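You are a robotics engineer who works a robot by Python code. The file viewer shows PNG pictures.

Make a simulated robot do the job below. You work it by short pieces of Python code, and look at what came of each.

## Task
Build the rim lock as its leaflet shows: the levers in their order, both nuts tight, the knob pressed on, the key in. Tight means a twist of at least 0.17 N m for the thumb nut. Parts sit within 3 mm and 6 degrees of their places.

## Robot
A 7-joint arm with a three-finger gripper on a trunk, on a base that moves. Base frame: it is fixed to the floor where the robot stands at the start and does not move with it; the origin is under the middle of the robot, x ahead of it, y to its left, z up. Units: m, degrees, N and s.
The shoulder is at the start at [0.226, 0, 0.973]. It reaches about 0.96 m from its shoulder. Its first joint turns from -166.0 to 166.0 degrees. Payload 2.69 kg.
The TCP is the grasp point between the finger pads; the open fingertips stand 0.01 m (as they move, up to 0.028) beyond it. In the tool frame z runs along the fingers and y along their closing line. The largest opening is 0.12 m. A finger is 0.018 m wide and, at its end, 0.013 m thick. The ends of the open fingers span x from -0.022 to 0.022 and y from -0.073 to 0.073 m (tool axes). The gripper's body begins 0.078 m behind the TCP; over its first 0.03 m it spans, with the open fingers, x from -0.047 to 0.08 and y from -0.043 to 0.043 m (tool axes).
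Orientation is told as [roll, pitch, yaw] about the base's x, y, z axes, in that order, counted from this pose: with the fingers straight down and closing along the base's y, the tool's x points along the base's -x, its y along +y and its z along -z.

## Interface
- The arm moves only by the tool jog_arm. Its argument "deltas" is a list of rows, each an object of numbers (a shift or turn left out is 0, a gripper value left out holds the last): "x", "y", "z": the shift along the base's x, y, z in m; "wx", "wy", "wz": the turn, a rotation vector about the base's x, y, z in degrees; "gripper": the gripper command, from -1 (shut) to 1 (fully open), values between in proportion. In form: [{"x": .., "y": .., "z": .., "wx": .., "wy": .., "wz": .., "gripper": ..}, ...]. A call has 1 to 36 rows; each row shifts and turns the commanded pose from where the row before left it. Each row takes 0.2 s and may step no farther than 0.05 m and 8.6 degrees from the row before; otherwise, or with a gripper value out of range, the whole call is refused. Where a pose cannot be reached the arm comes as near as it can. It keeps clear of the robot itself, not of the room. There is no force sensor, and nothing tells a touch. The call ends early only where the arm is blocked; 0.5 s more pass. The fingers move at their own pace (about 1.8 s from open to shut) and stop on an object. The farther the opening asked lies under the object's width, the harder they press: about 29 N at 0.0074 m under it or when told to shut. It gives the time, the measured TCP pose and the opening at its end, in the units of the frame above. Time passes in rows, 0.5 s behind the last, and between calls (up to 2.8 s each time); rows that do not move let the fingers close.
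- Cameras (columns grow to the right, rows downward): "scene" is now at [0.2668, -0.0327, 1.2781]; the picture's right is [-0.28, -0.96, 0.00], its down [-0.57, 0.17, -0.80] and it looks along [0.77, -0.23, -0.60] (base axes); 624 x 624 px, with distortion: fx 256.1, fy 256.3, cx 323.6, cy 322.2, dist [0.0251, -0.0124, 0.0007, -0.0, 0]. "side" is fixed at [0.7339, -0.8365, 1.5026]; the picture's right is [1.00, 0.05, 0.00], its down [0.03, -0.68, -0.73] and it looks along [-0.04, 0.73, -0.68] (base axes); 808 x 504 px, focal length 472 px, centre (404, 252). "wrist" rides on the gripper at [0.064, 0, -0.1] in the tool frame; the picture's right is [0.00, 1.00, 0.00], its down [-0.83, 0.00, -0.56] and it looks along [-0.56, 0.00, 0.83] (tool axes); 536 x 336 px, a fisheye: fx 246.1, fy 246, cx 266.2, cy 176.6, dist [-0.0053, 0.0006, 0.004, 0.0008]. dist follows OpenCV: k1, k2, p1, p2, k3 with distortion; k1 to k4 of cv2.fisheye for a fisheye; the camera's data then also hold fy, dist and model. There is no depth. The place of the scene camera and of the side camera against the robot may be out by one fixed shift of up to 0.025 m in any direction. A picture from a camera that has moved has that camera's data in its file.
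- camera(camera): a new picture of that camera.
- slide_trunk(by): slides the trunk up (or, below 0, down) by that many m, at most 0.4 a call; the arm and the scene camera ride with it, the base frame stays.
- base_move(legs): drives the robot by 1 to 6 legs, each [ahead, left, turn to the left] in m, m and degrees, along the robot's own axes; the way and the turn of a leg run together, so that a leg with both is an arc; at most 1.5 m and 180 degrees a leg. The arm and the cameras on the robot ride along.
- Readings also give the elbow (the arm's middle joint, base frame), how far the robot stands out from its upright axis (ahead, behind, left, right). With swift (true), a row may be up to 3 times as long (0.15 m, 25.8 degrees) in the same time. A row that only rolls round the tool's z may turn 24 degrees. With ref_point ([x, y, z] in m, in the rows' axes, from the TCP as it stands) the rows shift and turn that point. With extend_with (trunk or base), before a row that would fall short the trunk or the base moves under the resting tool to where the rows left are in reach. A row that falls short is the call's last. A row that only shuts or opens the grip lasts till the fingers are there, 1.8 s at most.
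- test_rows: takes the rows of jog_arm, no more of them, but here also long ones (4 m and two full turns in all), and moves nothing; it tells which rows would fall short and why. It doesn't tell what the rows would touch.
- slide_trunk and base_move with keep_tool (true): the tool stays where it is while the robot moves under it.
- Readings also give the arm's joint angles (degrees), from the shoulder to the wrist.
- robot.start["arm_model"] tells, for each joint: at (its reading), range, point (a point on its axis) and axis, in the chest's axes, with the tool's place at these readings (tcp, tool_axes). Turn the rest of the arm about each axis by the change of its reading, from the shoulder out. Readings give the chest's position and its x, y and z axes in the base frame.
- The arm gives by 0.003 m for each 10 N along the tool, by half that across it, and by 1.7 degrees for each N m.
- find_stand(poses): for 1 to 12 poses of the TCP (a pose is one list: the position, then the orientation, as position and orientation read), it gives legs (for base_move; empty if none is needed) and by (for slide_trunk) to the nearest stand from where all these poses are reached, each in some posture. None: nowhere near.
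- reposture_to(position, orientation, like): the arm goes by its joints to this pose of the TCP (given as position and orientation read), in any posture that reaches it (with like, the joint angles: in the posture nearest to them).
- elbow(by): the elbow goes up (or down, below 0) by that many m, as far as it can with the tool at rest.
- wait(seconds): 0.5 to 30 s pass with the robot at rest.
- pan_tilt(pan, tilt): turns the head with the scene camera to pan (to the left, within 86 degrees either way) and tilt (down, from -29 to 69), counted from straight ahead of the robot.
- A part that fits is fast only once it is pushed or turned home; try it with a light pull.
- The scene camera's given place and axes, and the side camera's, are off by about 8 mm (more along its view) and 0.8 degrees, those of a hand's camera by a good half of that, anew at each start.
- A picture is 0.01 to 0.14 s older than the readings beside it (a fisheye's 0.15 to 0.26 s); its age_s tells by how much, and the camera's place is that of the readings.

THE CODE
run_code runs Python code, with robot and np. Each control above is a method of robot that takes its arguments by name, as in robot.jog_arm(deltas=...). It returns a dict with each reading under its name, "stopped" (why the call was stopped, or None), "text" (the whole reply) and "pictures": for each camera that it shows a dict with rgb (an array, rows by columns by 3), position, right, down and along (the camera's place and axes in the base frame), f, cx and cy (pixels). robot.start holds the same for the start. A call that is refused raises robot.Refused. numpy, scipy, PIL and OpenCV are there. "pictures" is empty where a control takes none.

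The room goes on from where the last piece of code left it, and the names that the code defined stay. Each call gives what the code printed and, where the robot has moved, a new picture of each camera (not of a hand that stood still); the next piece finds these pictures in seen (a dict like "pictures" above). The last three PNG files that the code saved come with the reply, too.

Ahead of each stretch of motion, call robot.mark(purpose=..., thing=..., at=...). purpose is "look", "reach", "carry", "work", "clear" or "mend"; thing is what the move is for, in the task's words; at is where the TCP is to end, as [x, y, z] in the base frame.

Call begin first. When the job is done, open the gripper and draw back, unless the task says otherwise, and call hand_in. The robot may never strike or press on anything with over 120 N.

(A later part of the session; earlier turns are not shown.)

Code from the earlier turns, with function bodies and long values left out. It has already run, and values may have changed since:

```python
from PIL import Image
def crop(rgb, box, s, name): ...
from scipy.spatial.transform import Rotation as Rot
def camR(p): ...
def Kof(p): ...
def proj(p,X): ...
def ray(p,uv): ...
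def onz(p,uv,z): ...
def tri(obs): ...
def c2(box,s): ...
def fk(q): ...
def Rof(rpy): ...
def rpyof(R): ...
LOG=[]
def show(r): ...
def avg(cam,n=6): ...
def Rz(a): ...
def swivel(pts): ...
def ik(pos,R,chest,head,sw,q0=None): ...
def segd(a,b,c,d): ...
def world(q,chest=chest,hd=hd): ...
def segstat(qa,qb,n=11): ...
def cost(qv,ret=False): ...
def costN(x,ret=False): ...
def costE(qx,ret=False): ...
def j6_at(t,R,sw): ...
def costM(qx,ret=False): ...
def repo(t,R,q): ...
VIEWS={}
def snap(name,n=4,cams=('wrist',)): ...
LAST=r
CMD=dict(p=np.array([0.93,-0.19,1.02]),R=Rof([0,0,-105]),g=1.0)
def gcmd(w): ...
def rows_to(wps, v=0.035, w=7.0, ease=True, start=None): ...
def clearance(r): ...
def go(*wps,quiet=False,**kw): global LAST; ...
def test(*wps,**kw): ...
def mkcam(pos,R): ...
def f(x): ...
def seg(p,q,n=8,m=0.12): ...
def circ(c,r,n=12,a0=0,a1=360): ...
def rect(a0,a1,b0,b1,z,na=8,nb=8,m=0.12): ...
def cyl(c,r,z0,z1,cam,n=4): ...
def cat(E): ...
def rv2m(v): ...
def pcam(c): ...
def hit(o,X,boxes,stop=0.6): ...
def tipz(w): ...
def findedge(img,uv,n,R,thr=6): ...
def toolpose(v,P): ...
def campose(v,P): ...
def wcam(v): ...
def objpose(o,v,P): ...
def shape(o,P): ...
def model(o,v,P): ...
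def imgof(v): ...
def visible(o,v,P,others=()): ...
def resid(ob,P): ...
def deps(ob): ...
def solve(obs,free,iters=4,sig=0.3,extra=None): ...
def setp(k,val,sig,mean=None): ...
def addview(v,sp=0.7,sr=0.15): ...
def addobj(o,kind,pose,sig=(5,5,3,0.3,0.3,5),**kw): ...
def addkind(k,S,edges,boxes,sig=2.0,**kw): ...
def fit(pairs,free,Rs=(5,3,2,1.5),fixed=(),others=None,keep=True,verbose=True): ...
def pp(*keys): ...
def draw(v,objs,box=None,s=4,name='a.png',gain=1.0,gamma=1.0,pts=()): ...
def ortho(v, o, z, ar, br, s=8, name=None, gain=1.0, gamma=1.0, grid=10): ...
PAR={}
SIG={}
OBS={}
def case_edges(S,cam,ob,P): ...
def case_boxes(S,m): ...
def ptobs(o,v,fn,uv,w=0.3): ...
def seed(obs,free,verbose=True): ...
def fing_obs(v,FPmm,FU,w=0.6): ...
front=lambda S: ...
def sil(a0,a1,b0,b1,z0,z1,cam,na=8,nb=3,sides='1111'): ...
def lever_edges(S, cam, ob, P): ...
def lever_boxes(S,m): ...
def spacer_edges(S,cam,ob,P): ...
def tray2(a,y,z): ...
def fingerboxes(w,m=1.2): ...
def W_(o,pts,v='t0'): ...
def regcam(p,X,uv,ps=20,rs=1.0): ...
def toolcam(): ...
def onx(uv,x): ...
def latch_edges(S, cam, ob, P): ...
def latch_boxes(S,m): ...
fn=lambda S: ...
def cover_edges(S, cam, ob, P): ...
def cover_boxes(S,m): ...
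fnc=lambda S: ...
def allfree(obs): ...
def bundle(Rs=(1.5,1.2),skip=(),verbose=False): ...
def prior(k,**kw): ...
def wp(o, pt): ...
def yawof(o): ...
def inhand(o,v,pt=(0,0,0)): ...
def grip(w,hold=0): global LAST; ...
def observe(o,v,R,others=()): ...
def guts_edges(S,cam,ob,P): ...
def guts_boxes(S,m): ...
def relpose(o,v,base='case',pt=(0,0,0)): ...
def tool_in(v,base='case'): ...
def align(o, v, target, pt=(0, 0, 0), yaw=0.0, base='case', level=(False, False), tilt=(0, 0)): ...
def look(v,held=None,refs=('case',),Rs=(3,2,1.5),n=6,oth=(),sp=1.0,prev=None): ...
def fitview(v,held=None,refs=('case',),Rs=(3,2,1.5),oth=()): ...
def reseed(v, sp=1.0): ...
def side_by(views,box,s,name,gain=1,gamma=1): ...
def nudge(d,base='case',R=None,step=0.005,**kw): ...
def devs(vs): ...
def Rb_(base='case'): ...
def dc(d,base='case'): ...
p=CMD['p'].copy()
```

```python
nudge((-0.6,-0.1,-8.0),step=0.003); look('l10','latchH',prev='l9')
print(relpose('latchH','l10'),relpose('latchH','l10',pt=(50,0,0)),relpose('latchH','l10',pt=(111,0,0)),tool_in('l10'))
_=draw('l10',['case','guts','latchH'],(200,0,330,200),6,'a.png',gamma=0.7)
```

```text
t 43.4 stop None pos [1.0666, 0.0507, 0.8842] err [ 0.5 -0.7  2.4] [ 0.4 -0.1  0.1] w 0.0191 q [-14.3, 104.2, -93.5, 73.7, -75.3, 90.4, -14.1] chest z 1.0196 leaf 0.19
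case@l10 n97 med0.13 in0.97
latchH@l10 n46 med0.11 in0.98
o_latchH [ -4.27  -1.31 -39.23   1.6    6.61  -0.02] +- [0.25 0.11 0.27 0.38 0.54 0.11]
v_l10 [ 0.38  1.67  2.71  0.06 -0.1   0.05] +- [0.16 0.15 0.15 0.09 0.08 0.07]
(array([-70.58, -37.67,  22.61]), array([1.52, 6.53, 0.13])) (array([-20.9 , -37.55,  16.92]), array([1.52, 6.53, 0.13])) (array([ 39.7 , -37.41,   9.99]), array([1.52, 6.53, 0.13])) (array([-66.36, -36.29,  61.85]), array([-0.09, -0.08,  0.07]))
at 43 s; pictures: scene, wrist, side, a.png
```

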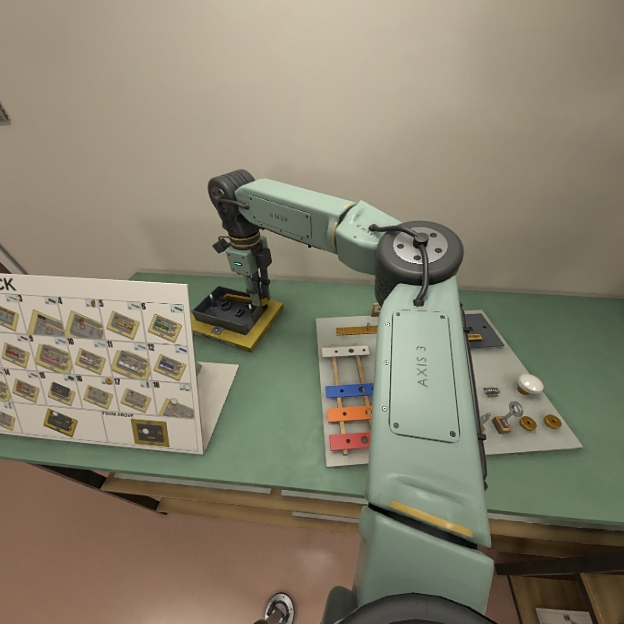

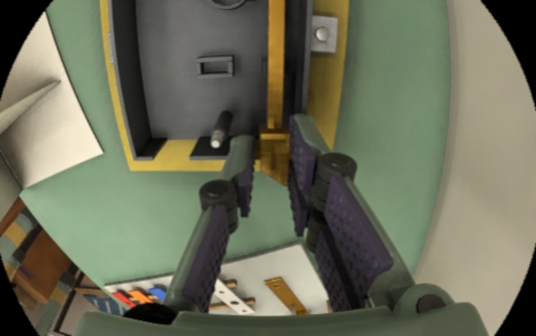

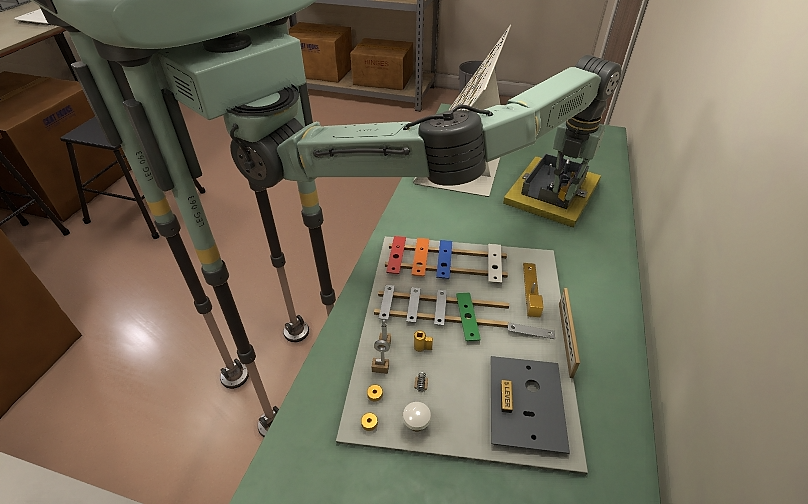

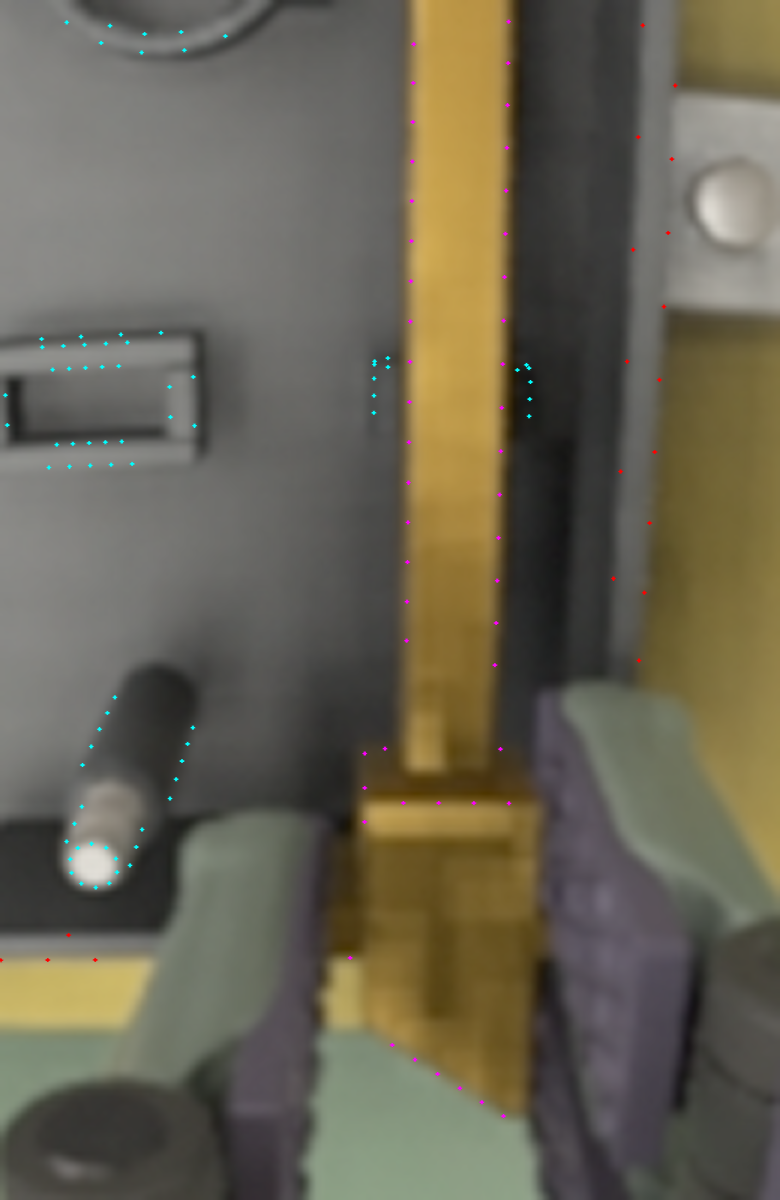

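```python
for v in ['c1','l0','l1','l2','l3','l4','l5','l6','l7','l8','l9','l10']:
    r=VIEWS[v]['read']; print(v,r['chest position'],r['chest axes'][2],PAR['v_'+v].round(2))
def ikres(v):
    p=VIEWS[v]; q=np.array(p['read']['joint angles']); return q
print(LAST['text'])
```

```text
c1 [0.39, -0.0018, 1.0227] [0.0001, 0.0001, 1.0] [ 0.25  0.16  0.11 -0.09 -0.09 -0.01]
l0 [0.39, -0.0018, 1.0227] [0.0, 0.0, 1.0] [ 0.5   0.37 -0.03 -0.01 -0.08  0.11]
l1 [0.39, -0.0018, 1.0227] [0.0, 0.0, 1.0] [-0.72 -0.89 -0.12  0.03  0.01 -0.11]
l2 [0.3915, -0.0015, 1.0201] [0.0, 0.0001, 1.0] [-0.2  -0.67 -1.18 -0.18 -0.04  0.15]
l3 [0.3915, -0.0015, 1.02] [0.0, 0.0, 1.0] [-0.2  -0.76 -1.33 -0.18 -0.05  0.11]
l4 [0.3916, -0.0015, 1.02] [0.0001, 0.0, 1.0] [-0.06  0.58 -1.16 -0.05  0.06  0.03]
l5 [0.3896, -0.0011, 1.0201] [-0.0013, 0.0002, 1.0] [ 0.15  2.75  8.88  0.01 -0.31 -0.25]
l6 [0.3915, -0.0016, 1.0191] [0.0002, -0.0001, 1.0] [ 0.57  2.25 -2.31 -0.02 -0.05 -0.18]
l7 [0.3914, -0.0014, 1.0194] [0.0001, 0.0, 1.0] [-0.52  1.32 -2.89 -0.1  -0.02  0.08]
l8 [0.3913, -0.0014, 1.0195] [-0.0001, 0.0, 1.0] [ 0.19  1.41 -0.23 -0.   -0.08  0.02]
l9 [0.3916, -0.0014, 1.0193] [0.0002, 0.0, 1.0] [ 0.8   1.5  -0.46 -0.1  -0.02  0.07]
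l10 [0.3911, -0.0015, 1.0196] [-0.0003, -0.0001, 1.0] [ 0.38  1.67  2.71  0.06 -0.1   0.05]
clock: 43.4
position: [1.0666, 0.0507, 0.8842]
orientation: [-0.1, 0.4, -118.9]
gripper_width: 0.0191
joint angles: [-14.3, 104.2, -93.5, 73.7, -75.3, 90.4, -14.1]
elbow: [0.8013, -0.1892, 1.1056]
joints allow a turn about the tool's z of: [190.0, -160.0]
trunk travel left (down, up): [-0.6, 0.013]
robot x, y, heading: [0.2953, 0.0838, -40.5]
stands out: [0.653, 0.306, 0.567, 0.306]
chest position: [0.3911, -0.0015, 1.0196]
chest axes: [[0.7588, -0.6513, 0.0002], [0.6513, 0.7588, 0.0003], [-0.0003, -0.0001, 1.0]]
head pan, tilt: [32.1, 45.1]
at 43 s; pictures: none, as the robot has not moved
```

```python
snap('l10',8,('side','scene'))
side_by(['l10_side'],(545,165,595,212),22,'b.png',gamma=.65); side_by(['l10_scene'],(218,285,280,325),20,'c.png',gamma=.65)
side_by(['l9','l10'],(200,105,325,195),6,'a.png',gamma=.6)
```

```text
at 43 s; pictures: b.png, c.png, a.png
```

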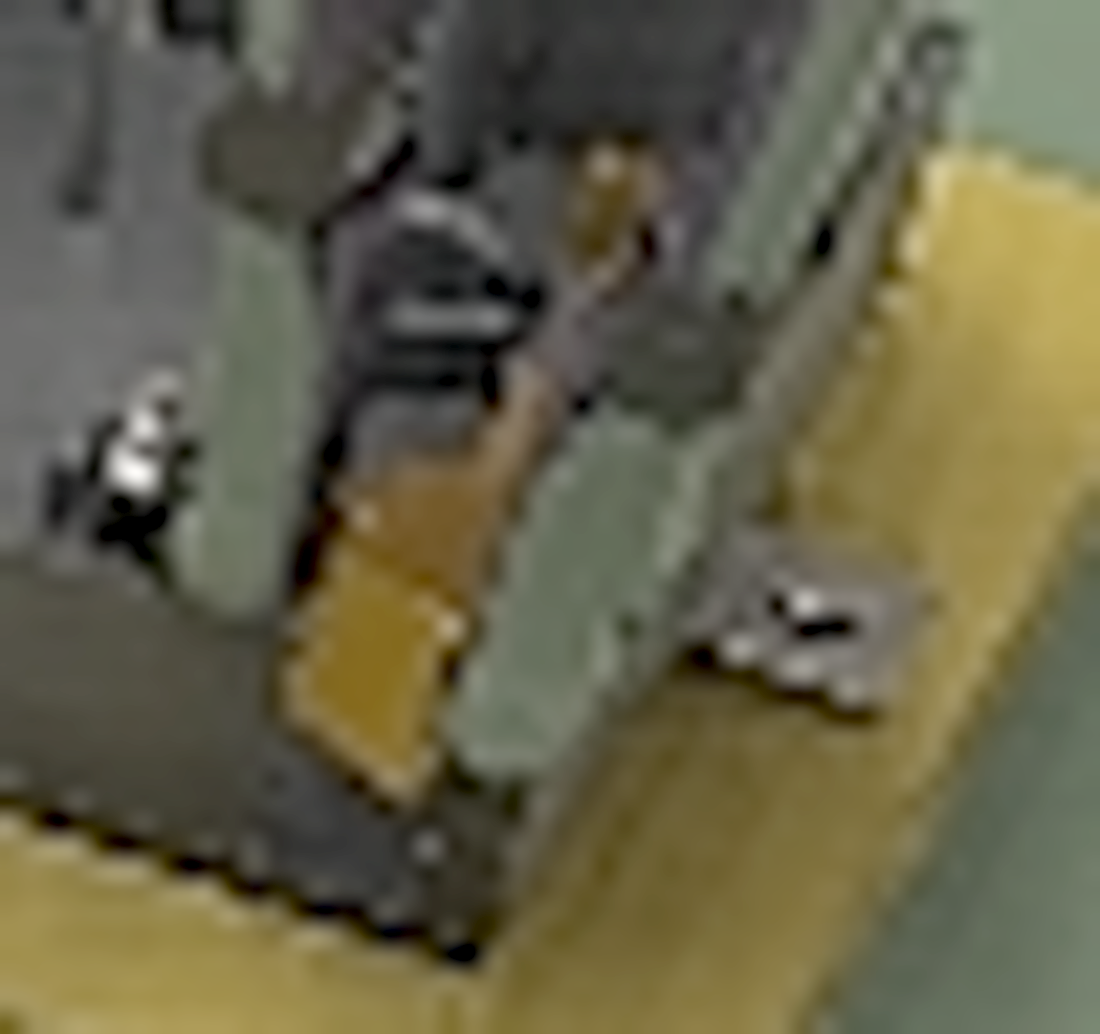

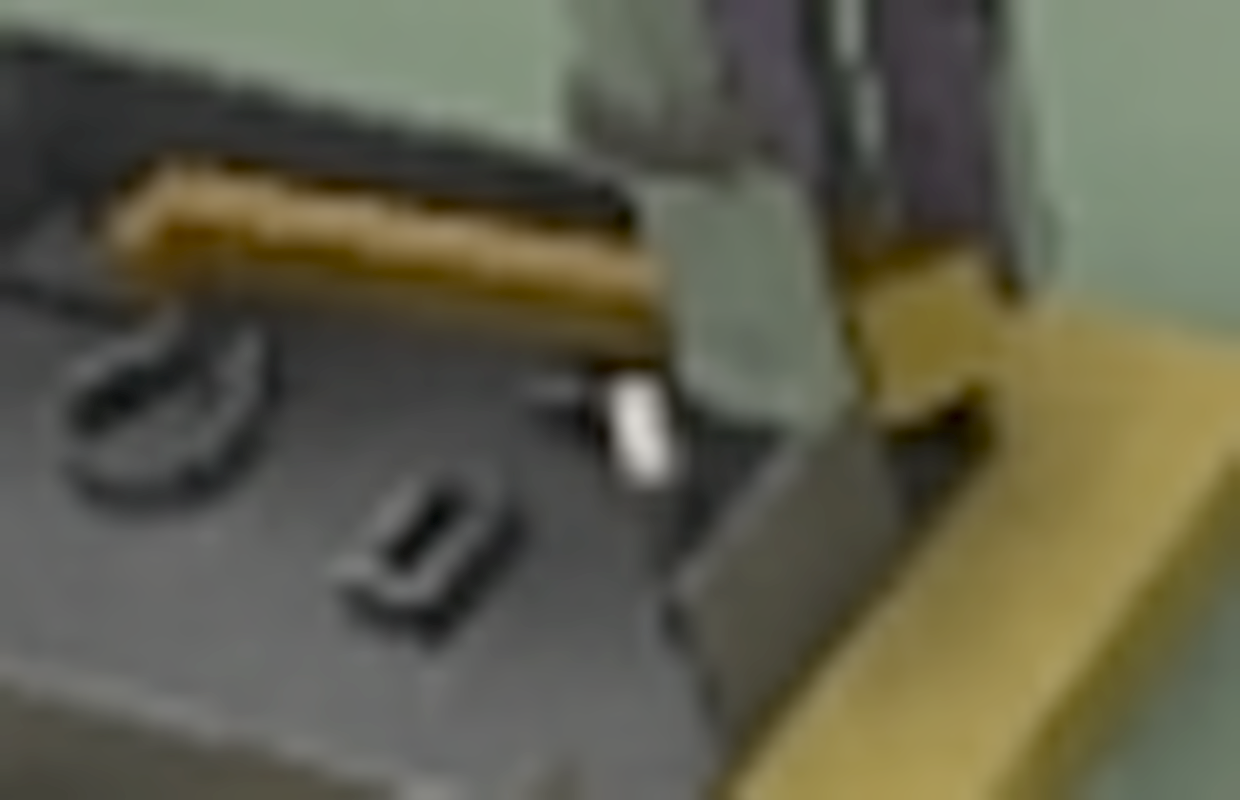

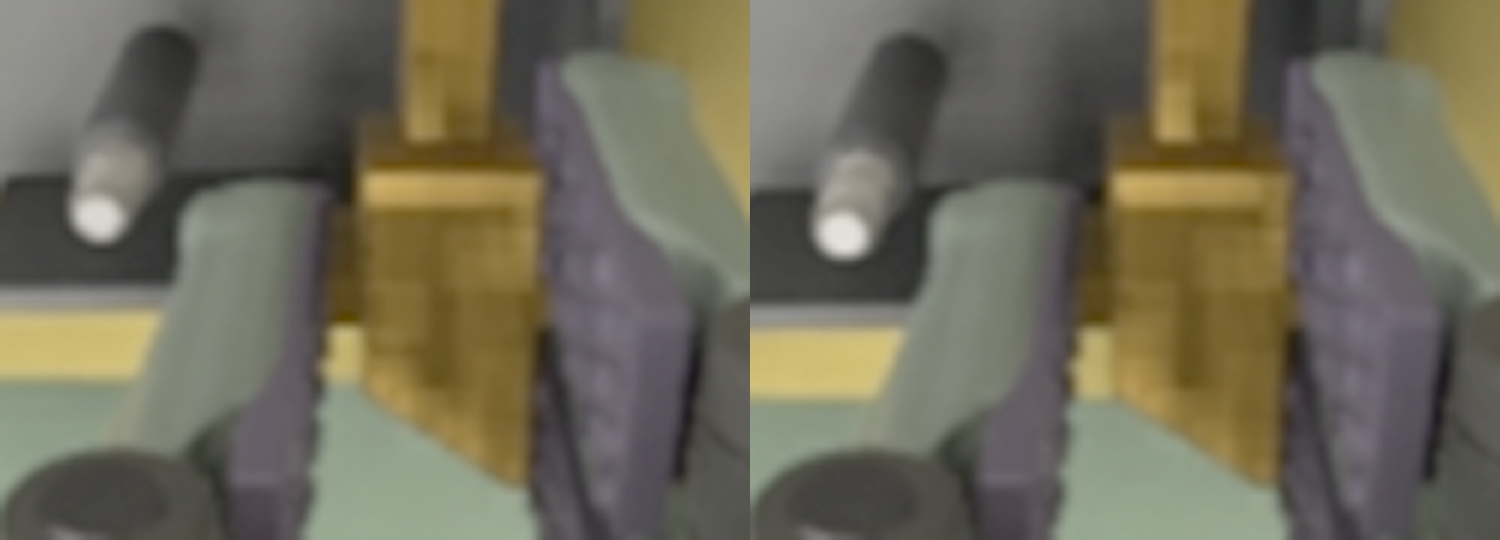

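```python
def load(r=None):
    r=r or LAST; return round(-(r['chest axes'][2][0]-0.0001)/0.0014*33,1)
nudge((0.6,-0.5,0.0),R=Rz(-0.7)@CMD['R']); look('l11','latchH',prev='l10')
print(relpose('latchH','l11'),relpose('latchH','l11',pt=(50,0,0)),relpose('latchH','l11',pt=(111,0,0)),tool_in('l11'),'load',load())
```

```text
t 43.9 stop None pos [1.0666, 0.0508, 0.8842] err [-0.3 -0.9  2.4] [ 0.1 -0.   0.2] w 0.0191 q [-14.5, 104.2, -93.6, 73.5, -75.4, 90.5, -13.5] chest z 1.0195 leaf 0.19
case@l11 n100 med0.10 in1.00
latchH@l11 n46 med0.18 in0.96
o_latchH [ -4.16  -1.3  -39.19   1.45   6.87  -0.04] +- [0.27 0.13 0.28 0.4  0.61 0.13]
v_l11 [-0.46  1.17  1.37  0.19 -0.15  0.27] +- [0.15 0.15 0.13 0.09 0.07 0.07]
(array([-70.61, -37.62,  21.3 ]), array([ 1.39,  6.64, -0.37])) (array([-20.95, -37.94,  15.52]), array([ 1.39,  6.64, -0.37])) (array([ 39.64, -38.33,   8.46]), array([ 1.39,  6.64, -0.37])) (array([-66.6 , -36.3 ,  60.51]), array([-0.07, -0.22, -0.41])) load 9.4
at 44 s; pictures: scene, wrist, side
```

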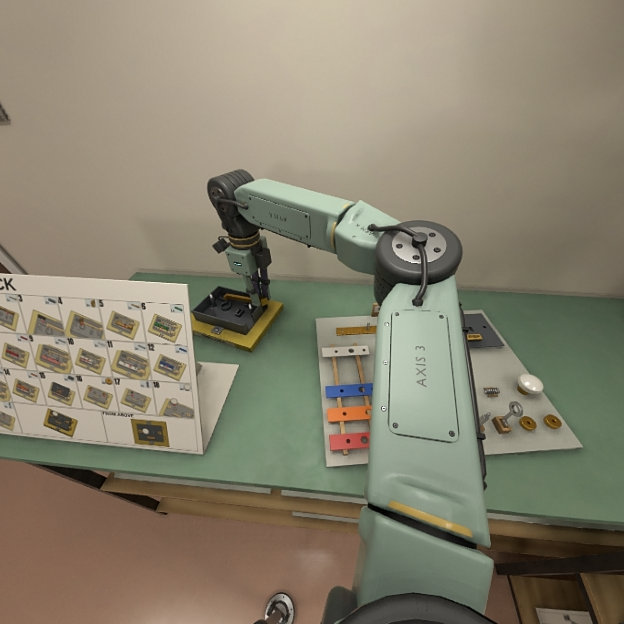

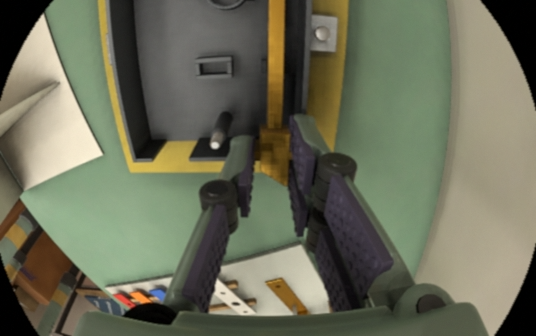

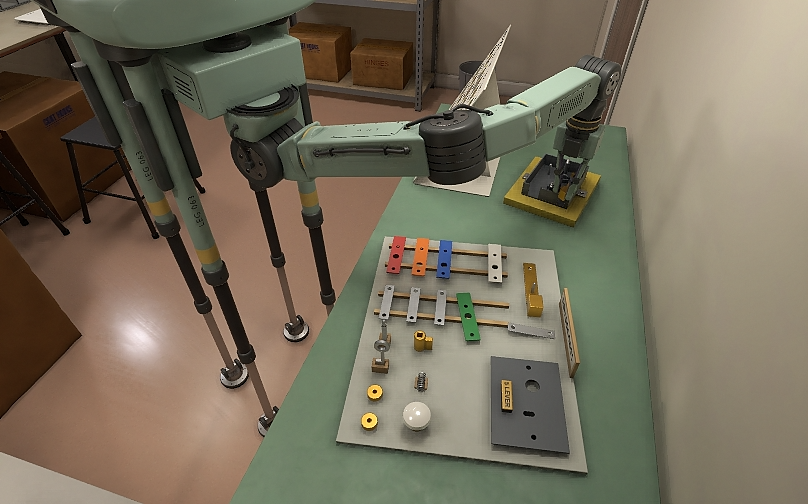

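```python
robot.mark(purpose='clear',thing='latch',at=[float(v) for v in CMD['p']])
grip(0.0245); look('l12',None,prev='l11'); print(tool_in('l12'),'load',load())
addobj('latchC','latch',[-71,-38.1,0,0,0,0],sig=(2,1,3,1,3,1),on='case',fm=0.5)
fit([('latchC','l12')],['o_latchC'],Rs=(5,3,2,1.5),others={'l12':['case']},keep=False); pp('o_latchC')
snap('l12',6,('side','scene'))
draw('l12',['case','latchC'],(200,0,330,200),6,'a.png',gamma=0.7)
side_by(['l10_side','l12_side'],(545,165,595,212),14,'b.png',gamma=.65); side_by(['l10_scene','l12_scene'],(218,285,280,325),12,'c.png',gamma=.65)
```

```text
t 44.8 grip 0.0245 None err [ 0.1 -0.5  2.6]
case@l12 n113 med0.08 in0.97
v_l12 [-0.67  2.19  1.54 -0.04 -0.11  0.16] +- [0.14 0.15 0.13 0.08 0.07 0.06]
(array([-65.81, -35.62,  60.68]), array([-0.15, -0.  , -0.52])) load 11.8
latchC@l12 n65 med0.15 in0.88
o_latchC [-70.92 -38.59   1.9   -0.07  -0.57   0.03] +- [0.58 0.14 0.88 0.47 0.85 0.13]
at 45 s; pictures: scene, wrist, side, a.png, b.png, c.png
```

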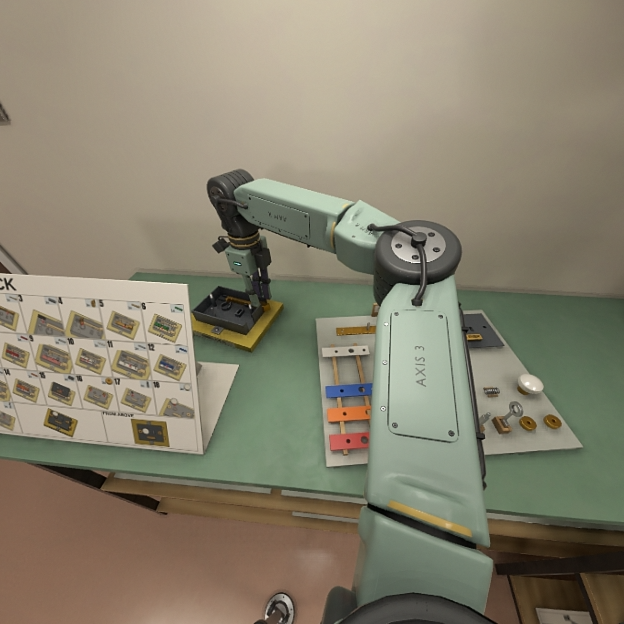

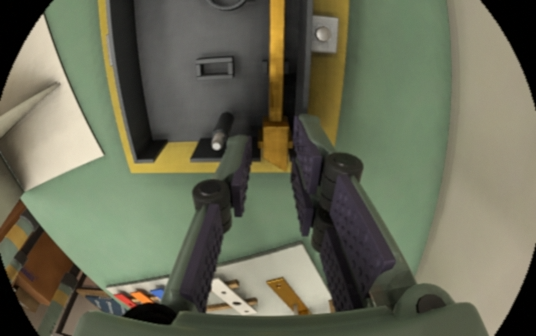

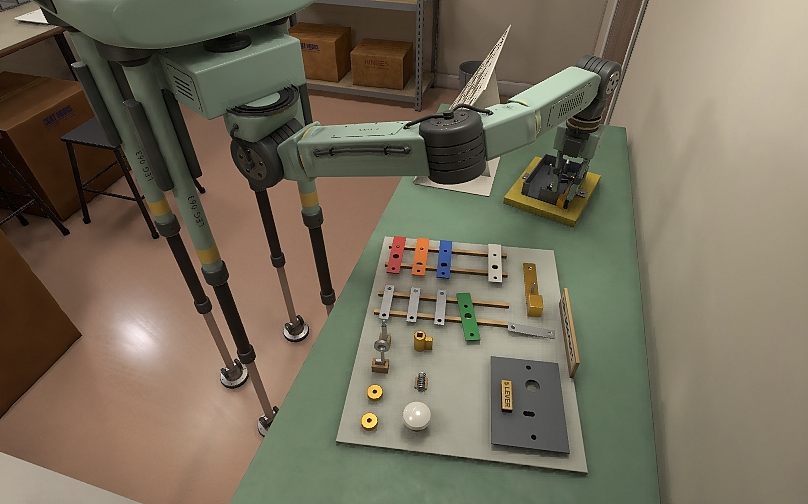

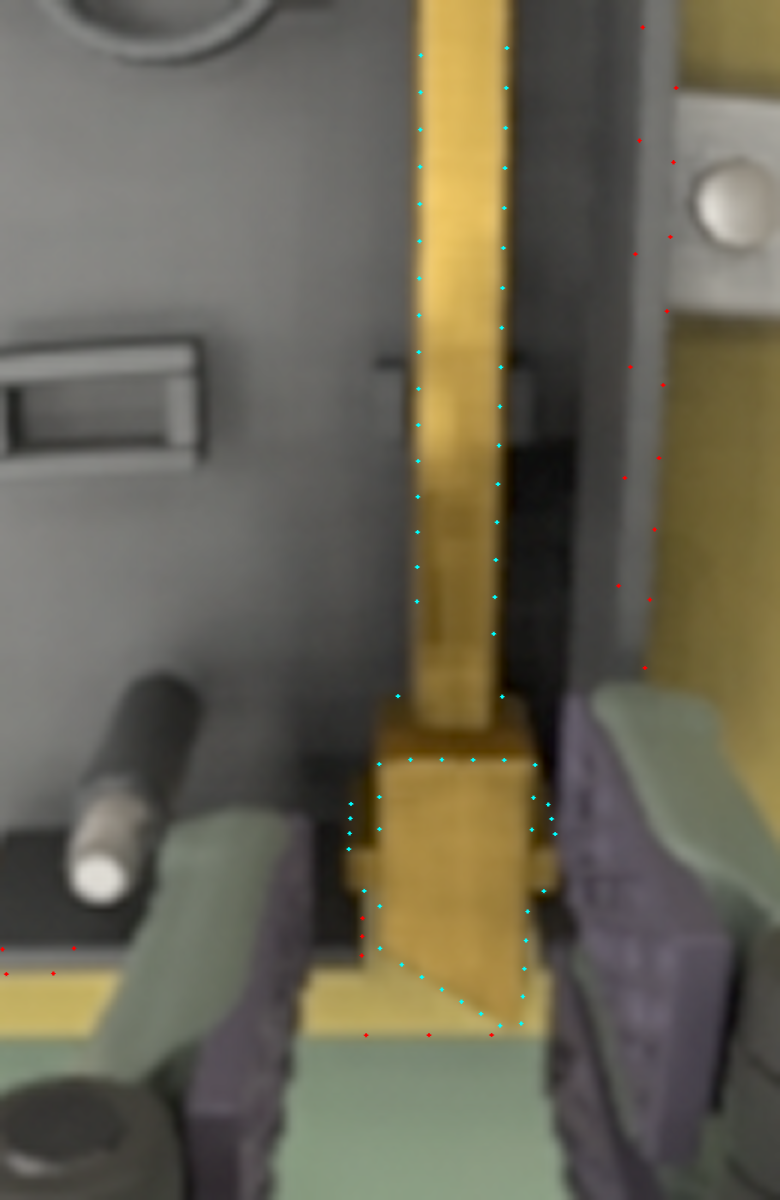

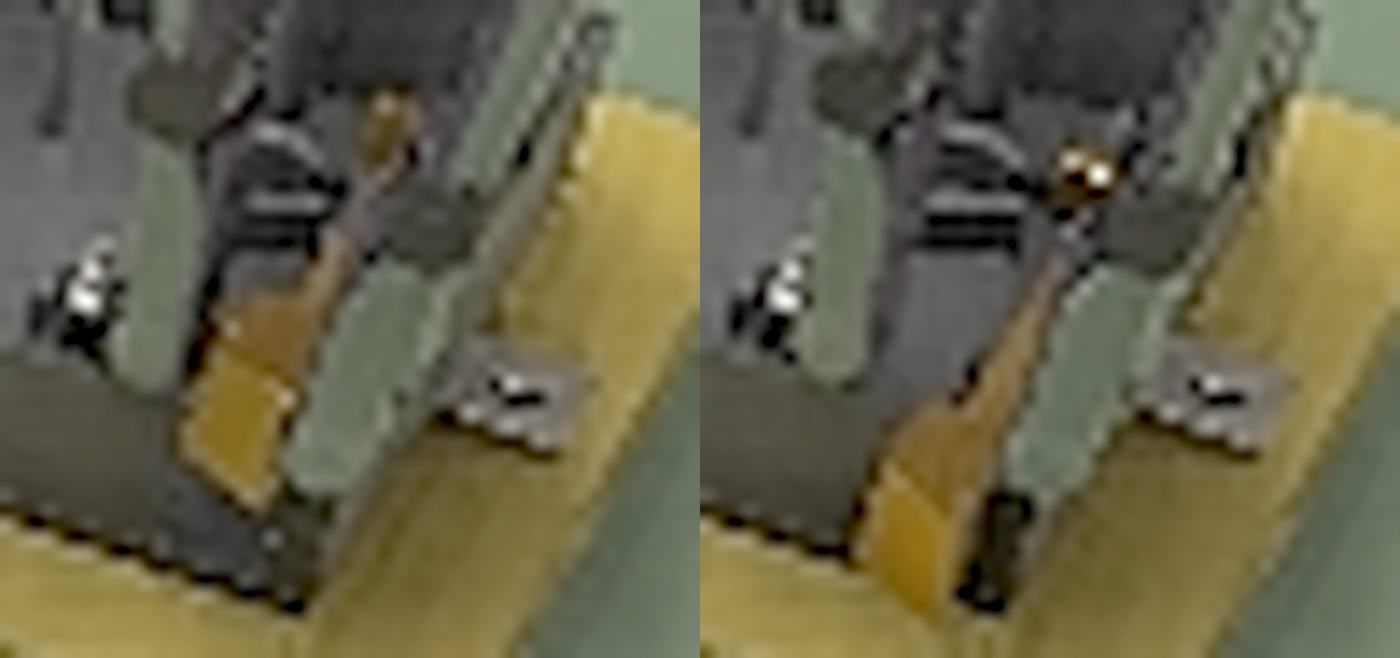

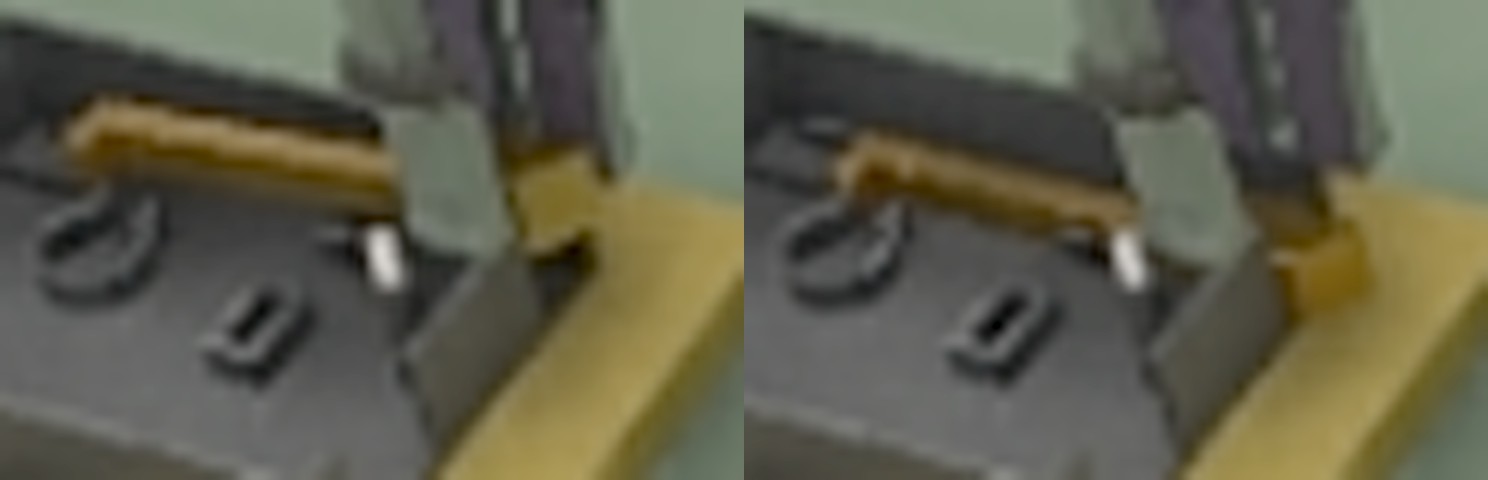

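```python
look('l13',None,prev='l12'); print(tool_in('l13'),tool_in('l12'),VIEWS['l13']['age_s'],VIEWS['l12']['age_s'])
print(np.abs(VIEWS['l13']['rgb'].astype(int)-VIEWS['l12']['rgb']).max(), VIEWS['l13']['sd'],[ (v,round(VIEWS[v]['sd'],2)) for v in ['t0','c0','c1','l0','l1','l2','l3','l4','l5','l6','l7','l8','l9','l10','l11','l12']])
for i in range(3):
    r=robot.camera(camera='wrist'); print(r['text'],r['pictures']['wrist']['age_s'],r['pictures']['wrist']['position'])
print([m for m in dir(robot) if not m.startswith('_')])
print([(l[1]['clock']) for l in LOG])
```

```text
case@l13 n112 med0.08 in0.97
v_l13 [-0.67  2.19  1.55 -0.04 -0.11  0.16] +- [0.14 0.15 0.12 0.08 0.07 0.06]
(array([-65.82, -35.62,  60.69]), array([-0.15, -0.  , -0.52])) (array([-65.81, -35.62,  60.68]), array([-0.15, -0.  , -0.52])) 0.19 0.19
11 2.7879602909088135 [('t0', 6.58), ('c0', 4.07), ('c1', 3.68), ('l0', 3.79), ('l1', 2.92), ('l2', 2.68), ('l3', 3.47), ('l4', 2.79), ('l5', 6.54), ('l6', 4.28), ('l7', 2.41), ('l8', 5.63), ('l9', 4.63), ('l10', 3.31), ('l11', 6.25), ('l12', 4.77)]
taken 0.19 [1.0976 0.1067 0.9856]
taken 0.19 [1.0976 0.1067 0.9856]
taken 0.19 [1.0976 0.1067 0.9856]
['Refused', 'start']
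[25.5, 26.7, 30.7, 32.0, 33.2, 38.4, 39.7, 40.4, 40.9, 41.8, 42.6, 43.4, 43.9]
at 45 s; pictures: none, as the robot has not moved
```

```python
bad=[k for k in OBS if k[1] in ('l5','l6','l7','l8','l9','l10','l11','l12') or k[0]=='latchH']
for k in bad: OBS.pop(k)
addobj('spr','none',[757.5,-421.5,807,0,0,85.6],sig=(0,)*6)
Image.fromarray(np.hstack([ortho(v,'spr',6,(-25,25),(-16,16),14,grid=5) for v in ('l0','l1','l2')])).save('a.png')
addobj('fol','none',[751.5,-349.5,807,0,0,85.6],sig=(0,)*6)
Image.fromarray(np.hstack([ortho('l0','fol',z,(-20,20),(-32,20),10,grid=5) for z in (0,22,34)])).save('b.png')
Image.fromarray(np.hstack([ortho('t0','fol',z,(-20,20),(-32,20),10,grid=5) for z in (0,22,34)])).save('c.png')
```

```text
at 45 s; pictures: a.png, b.png, c.png
```

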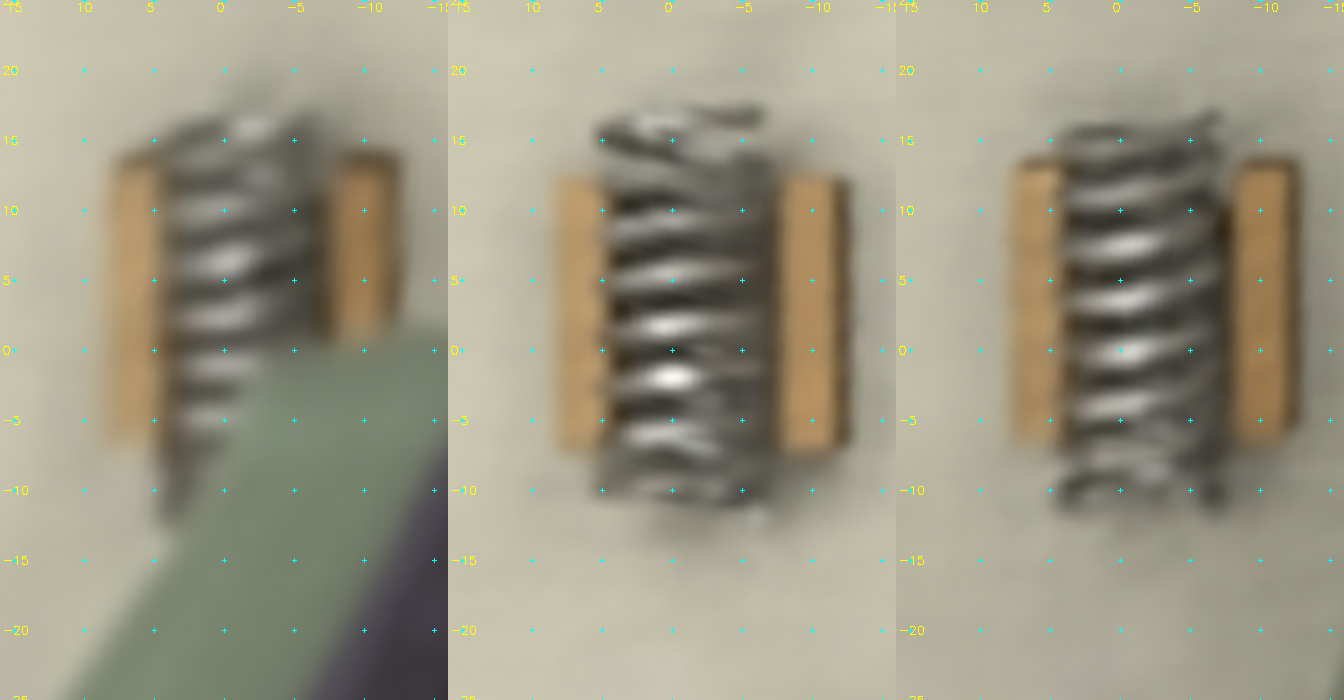

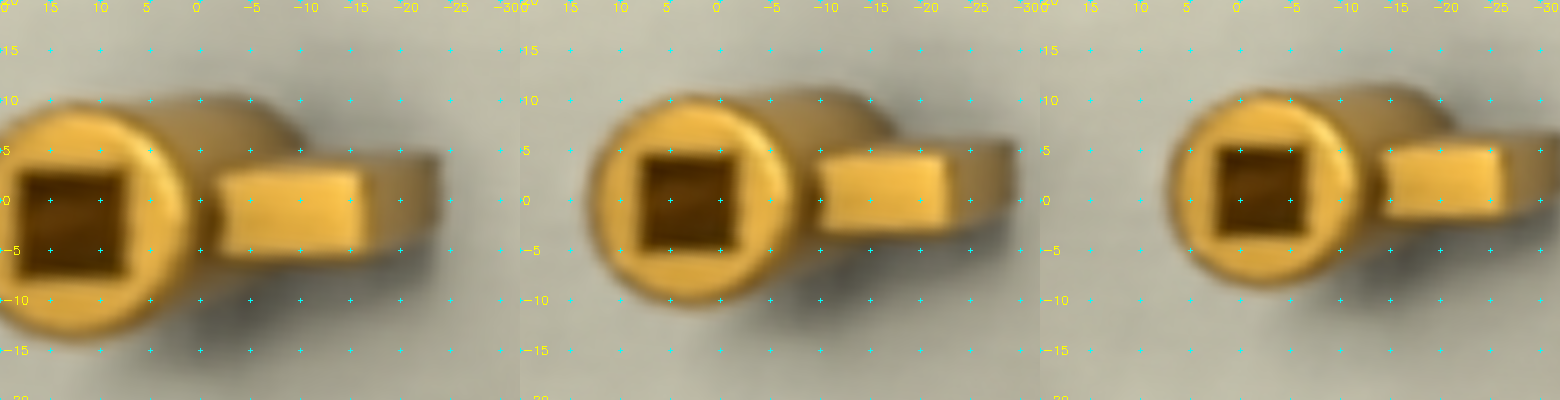

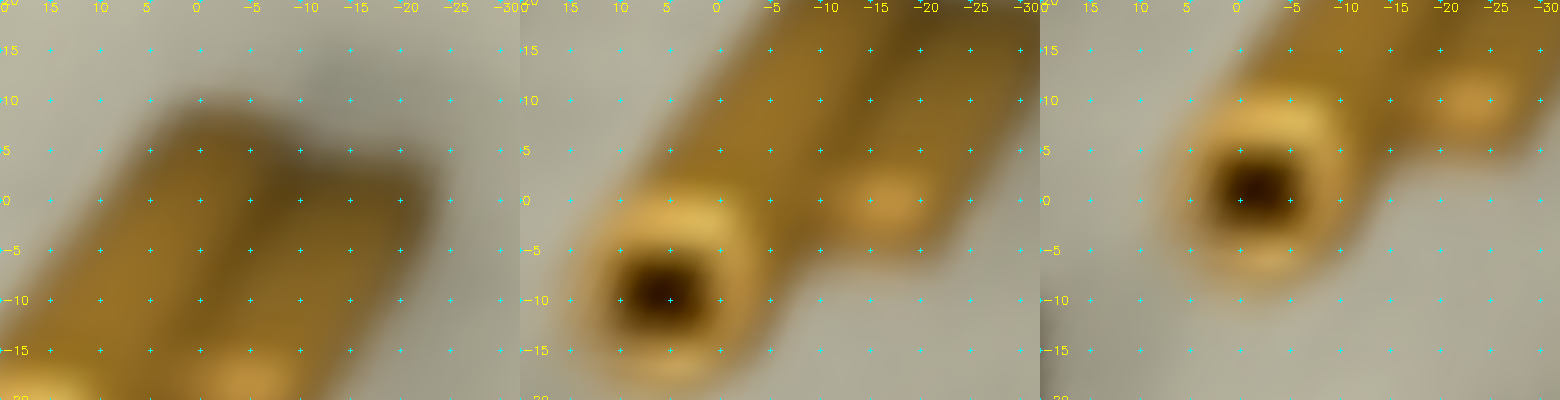

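```python
EXT=2.7   # fingertips touch this much sooner than they appear to
setp('o_spr',[*W_('spr',(2.8,-1.3,0))[0],0,0,85.6],0)
pg=wp('spr',(0,0,4+27.3+EXT))
robot.mark(purpose='clear',thing='latch',at=[float(v) for v in CMD['p']+[0,0,0.04]])
go((CMD['p']+[0,0,0.018],None,None,0.018),(CMD['p']+[-0.006,-0.012,0.045],None,None,0.035),ease=False,quiet=True)
robot.mark(purpose='reach',thing='spring',at=[float(v) for v in pg])
go(((0.90,-0.2,0.93),-104,gcmd(0.019),0.045),(pg+[0.01,0.015,0.05],-95,None,0.045),(pg+[0,0,0.014],yawof('spr'),None,0.025))
fr=[robot.camera(camera='wrist')['pictures']['wrist'] for i in range(5)]
print([(f['age_s'],float(np.abs(f['rgb'].astype(int)-fr[-1]['rgb']).mean().round(2))) for f in fr], LAST['pictures'].keys())
snap('s0a',3)
```

```text
t 49.2 stop None pos [0.7583, -0.4194, 0.8551] err [-0.7 -0.6  0.1] [ 0.1 -0.  -0. ] w 0.0188 q [65.8, 94.1, -82.3, 111.5, -83.1, 95.6, -79.8] chest z 1.0209 leaf 0.375
[(0.189, 6.77), (0.189, 7.78), (0.189, 6.75), (0.189, 4.71), (0.189, 0.0)] dict_keys([])
at 49 s; pictures: scene, wrist, side
```

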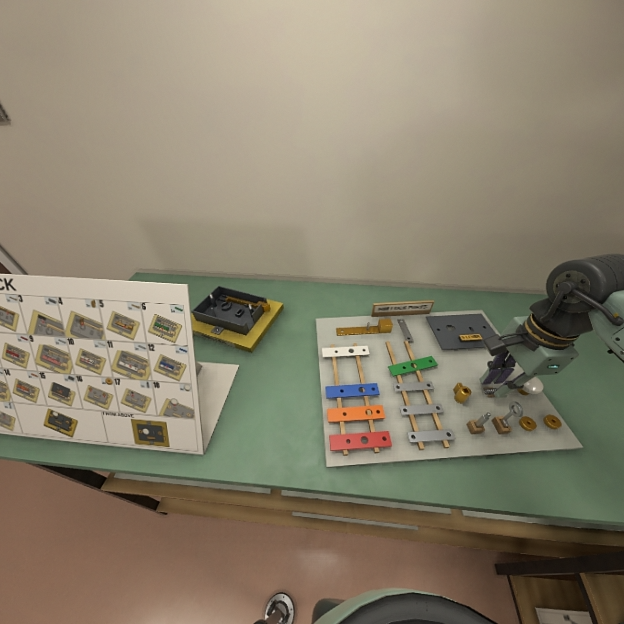

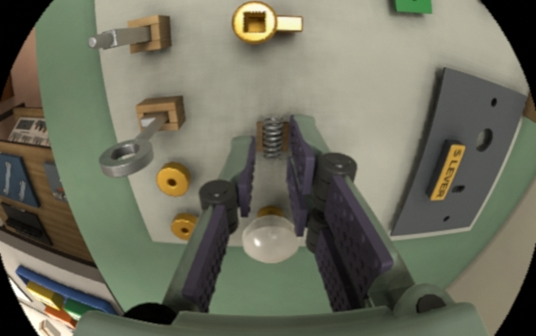

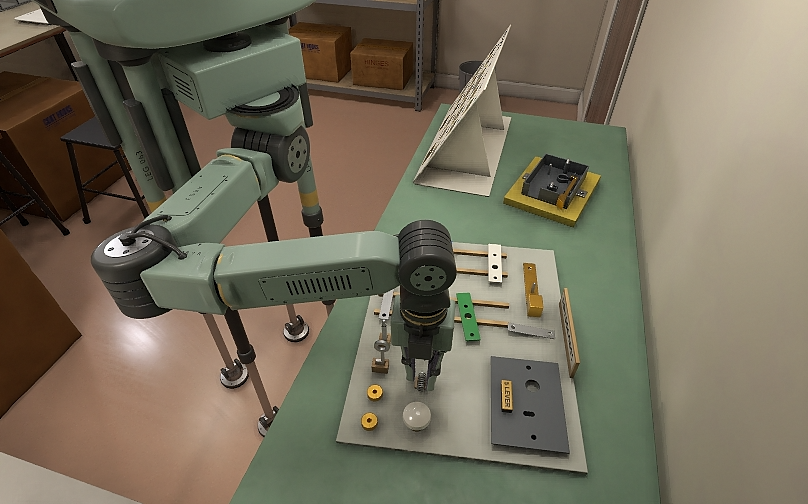

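```python
print([float(f['rgb'].mean().round(1)) for f in fr])
VIEWS['s0f']=dict(VIEWS['s0a']); VIEWS['s0f']['rgb']=fr[0]['rgb']; VIEWS['s0f'].pop('spl',None)
snap('s0',6)
for v in ('s0f','s0a','s0'):
    addview(v,1.0); fit([('cover',v),('green',v)],['v_'+v],Rs=(3,2,1.5),keep=(v=='s0')); pp('v_'+v)
def cradle_edges(S,cam,ob,P):
    E=[]
    for s in (1,-1):
        y=sorted((s*S['g'],s*S['o'])); E+=sil(-S['l'],S['l'],y[0],y[1],0,S['h'],cam,8,2,'0111' if s>0 else '1011')
    return E
addkind('cradle',dict(g=(6.2,.3),o=(10.2,.5),l=(10,.5),h=(4,1)),cradle_edges,lambda S,m:[(-14,14,-5.5,5.5,0,10)] if m<0 else [])
addobj('cradle','cradle',PAR['o_spr']+[0.5,0,0,0,0,0],sig=(2,2,.5,0,0,1),fm=0.7)
fit([('cradle',v) for v in ('l1','l2','l3','s0')],['o_cradle','s_cradle'],Rs=(2,1.5,1.2)); pp('o_cradle','s_cradle'); print(SIG['s_cradle'],inhand('cradle','s0'))
_=draw('s0',['cradle'],(220,90,330,190),10,'a.png')
```

```text
[114.3, 115.3, 114.3, 112.2, 107.5]
cover@s0f n107 med0.09 in1.00 | green@s0f n5 med0.28 in0.80
v_s0f [-0.73 -0.02  0.46  0.02  0.11 -0.11] +- [0.22 0.25 0.29 0.08 0.08 0.08]
cover@s0a n108 med0.08 in0.99 | green@s0a n5 med0.31 in0.80
v_s0a [-0.7  -0.03  0.41  0.02  0.1  -0.12] +- [0.22 0.26 0.29 0.08 0.08 0.09]
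cover@s0 n109 med0.08 in0.99 | green@s0 n5 med0.33 in0.80
v_s0 [-0.71 -0.02  0.43  0.02  0.11 -0.11] +- [0.22 0.25 0.29 0.08 0.08 0.09]
cradle@l1 n22 med0.58 in0.32 | cradle@l2 n21 med0.09 in1.00 | cradle@l3 n21 med0.08 in0.95 | cradle@s0 n17 med0.10 in1.00
o_cradle [ 759.13 -418.96  807.18    0.      0.     85.72] +- [0.1  0.11 0.36 0.   0.   0.33]
s_cradle {'g': 6.2, 'o': 10.08, 'l': 9.8, 'h': 4.17}
[0.3    0.0858 0.107  0.4874] (array([ -0.07,  -0.92, -48.25]), array([-0.11,  0.01,  0.24]))
at 49 s; pictures: a.png
```

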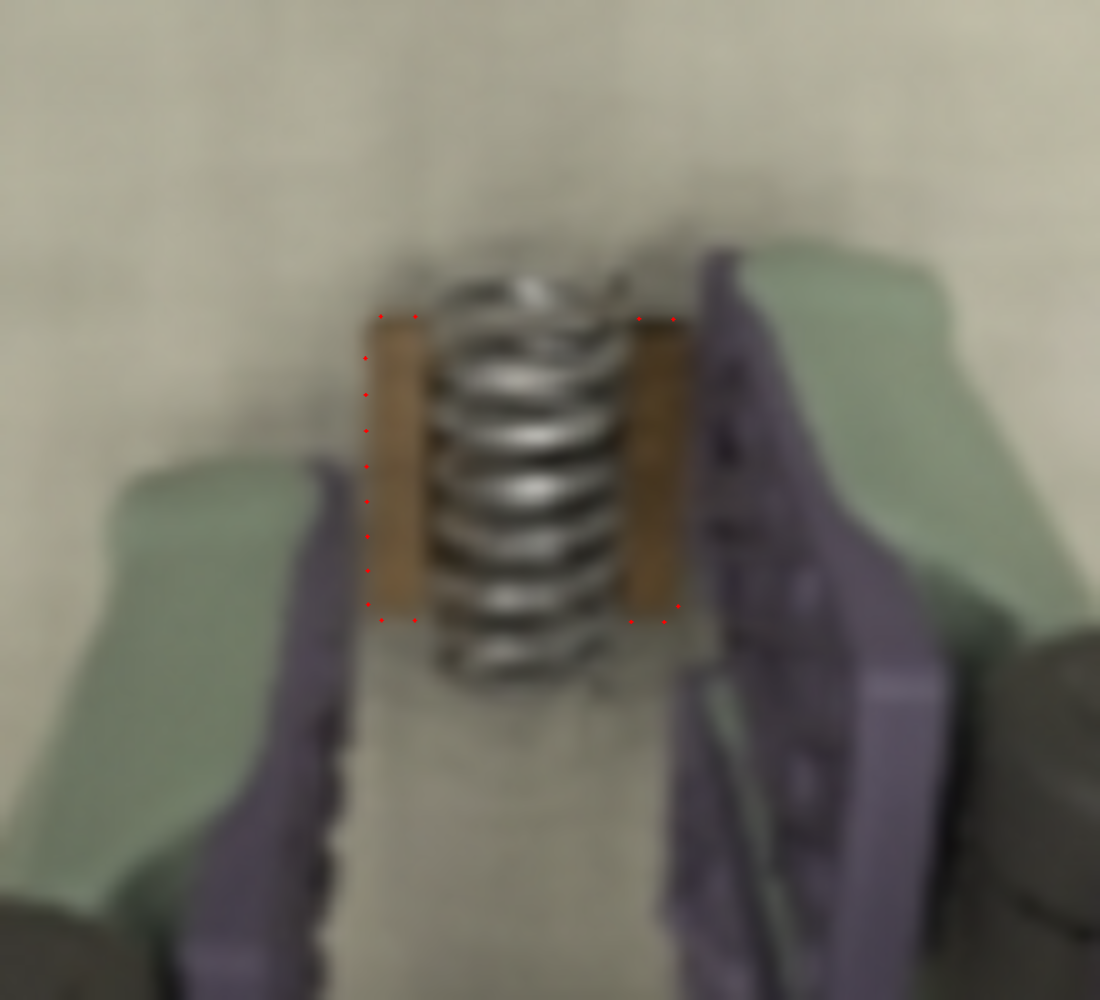

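```python
_go=go
def go(*wps,hold=2,quiet=False,**kw):
    global LAST
    ew=kw.pop('extend_with',None)
    rows,end=rows_to(list(wps),**kw); rows+=[{'x':0.0}]*hold; assert len(rows)<=36,len(rows)
    r=robot.jog_arm(deltas=rows,**({'extend_with':ew} if ew else {})); LAST=r; CMD.update(end)
    e=(np.array(r['position'])-CMD['p'])*1000; eo=np.degrees(Rot.from_matrix(Rof(r['orientation'])@CMD['R'].T).as_rotvec())
    LOG.append((dict(CMD),{k:v for k,v in r.items() if k!='pictures'}))
    if not quiet or r['stopped']: print('t',r['clock'],'rows',len(rows),'stop',r['stopped'],'err',e.round(1),eo.round(1),'w',r['gripper_width'],'q',r['joint angles'],'chest',r['chest position'][2],r['chest axes'][2][:2],'leaf',round(clearance(r),3))
    return r
OBS.pop(('cradle','l1'))
gz=c2((220,90),10); Q=onz(wcam('s0'),[gz(530,282),gz(525,688),gz(437,480),gz(622,480)],0.8127)*1000
t,R=objpose('cradle','s0',PAR); print((Q-t)@R)
go((CMD['p']+dc((0,-0.8,-14.3),'cradle'),None,None,0.006)); look('s1',None,refs=('cover','cradle'),prev='s0'); print(inhand('cradle','s1'))
_=draw('s1',['cradle'],(220,90,330,190),10,'a.png')
```

```text
[[ 14.1991   0.0567   5.5217]
 [-14.0993  -0.2025   5.5217]
 [  0.9037   5.6068   5.5217]
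 [  1.0059  -5.9757   5.5217]]
t 50.3 rows 5 stop None err [-1.1  1.2  0.4] [ 0.1 -0.  -0. ] w 0.0188 q [65.9, 93.1, -83.8, 112.1, -84.6, 94.5, -79.6] chest 1.0209 [0.0, 0.0] leaf 0.375
cover@s1 n101 med0.09 in0.95 | cradle@s1 n5 med0.19 in1.00
v_s1 [-0.79  0.49 -0.74  0.    0.08 -0.  ] +- [0.23 0.17 0.26 0.07 0.08 0.06]
(array([ -0.56,  -0.2 , -32.78]), array([-0.08, -0.01,  0.12]))
at 50 s; pictures: scene, wrist, side, a.png
```

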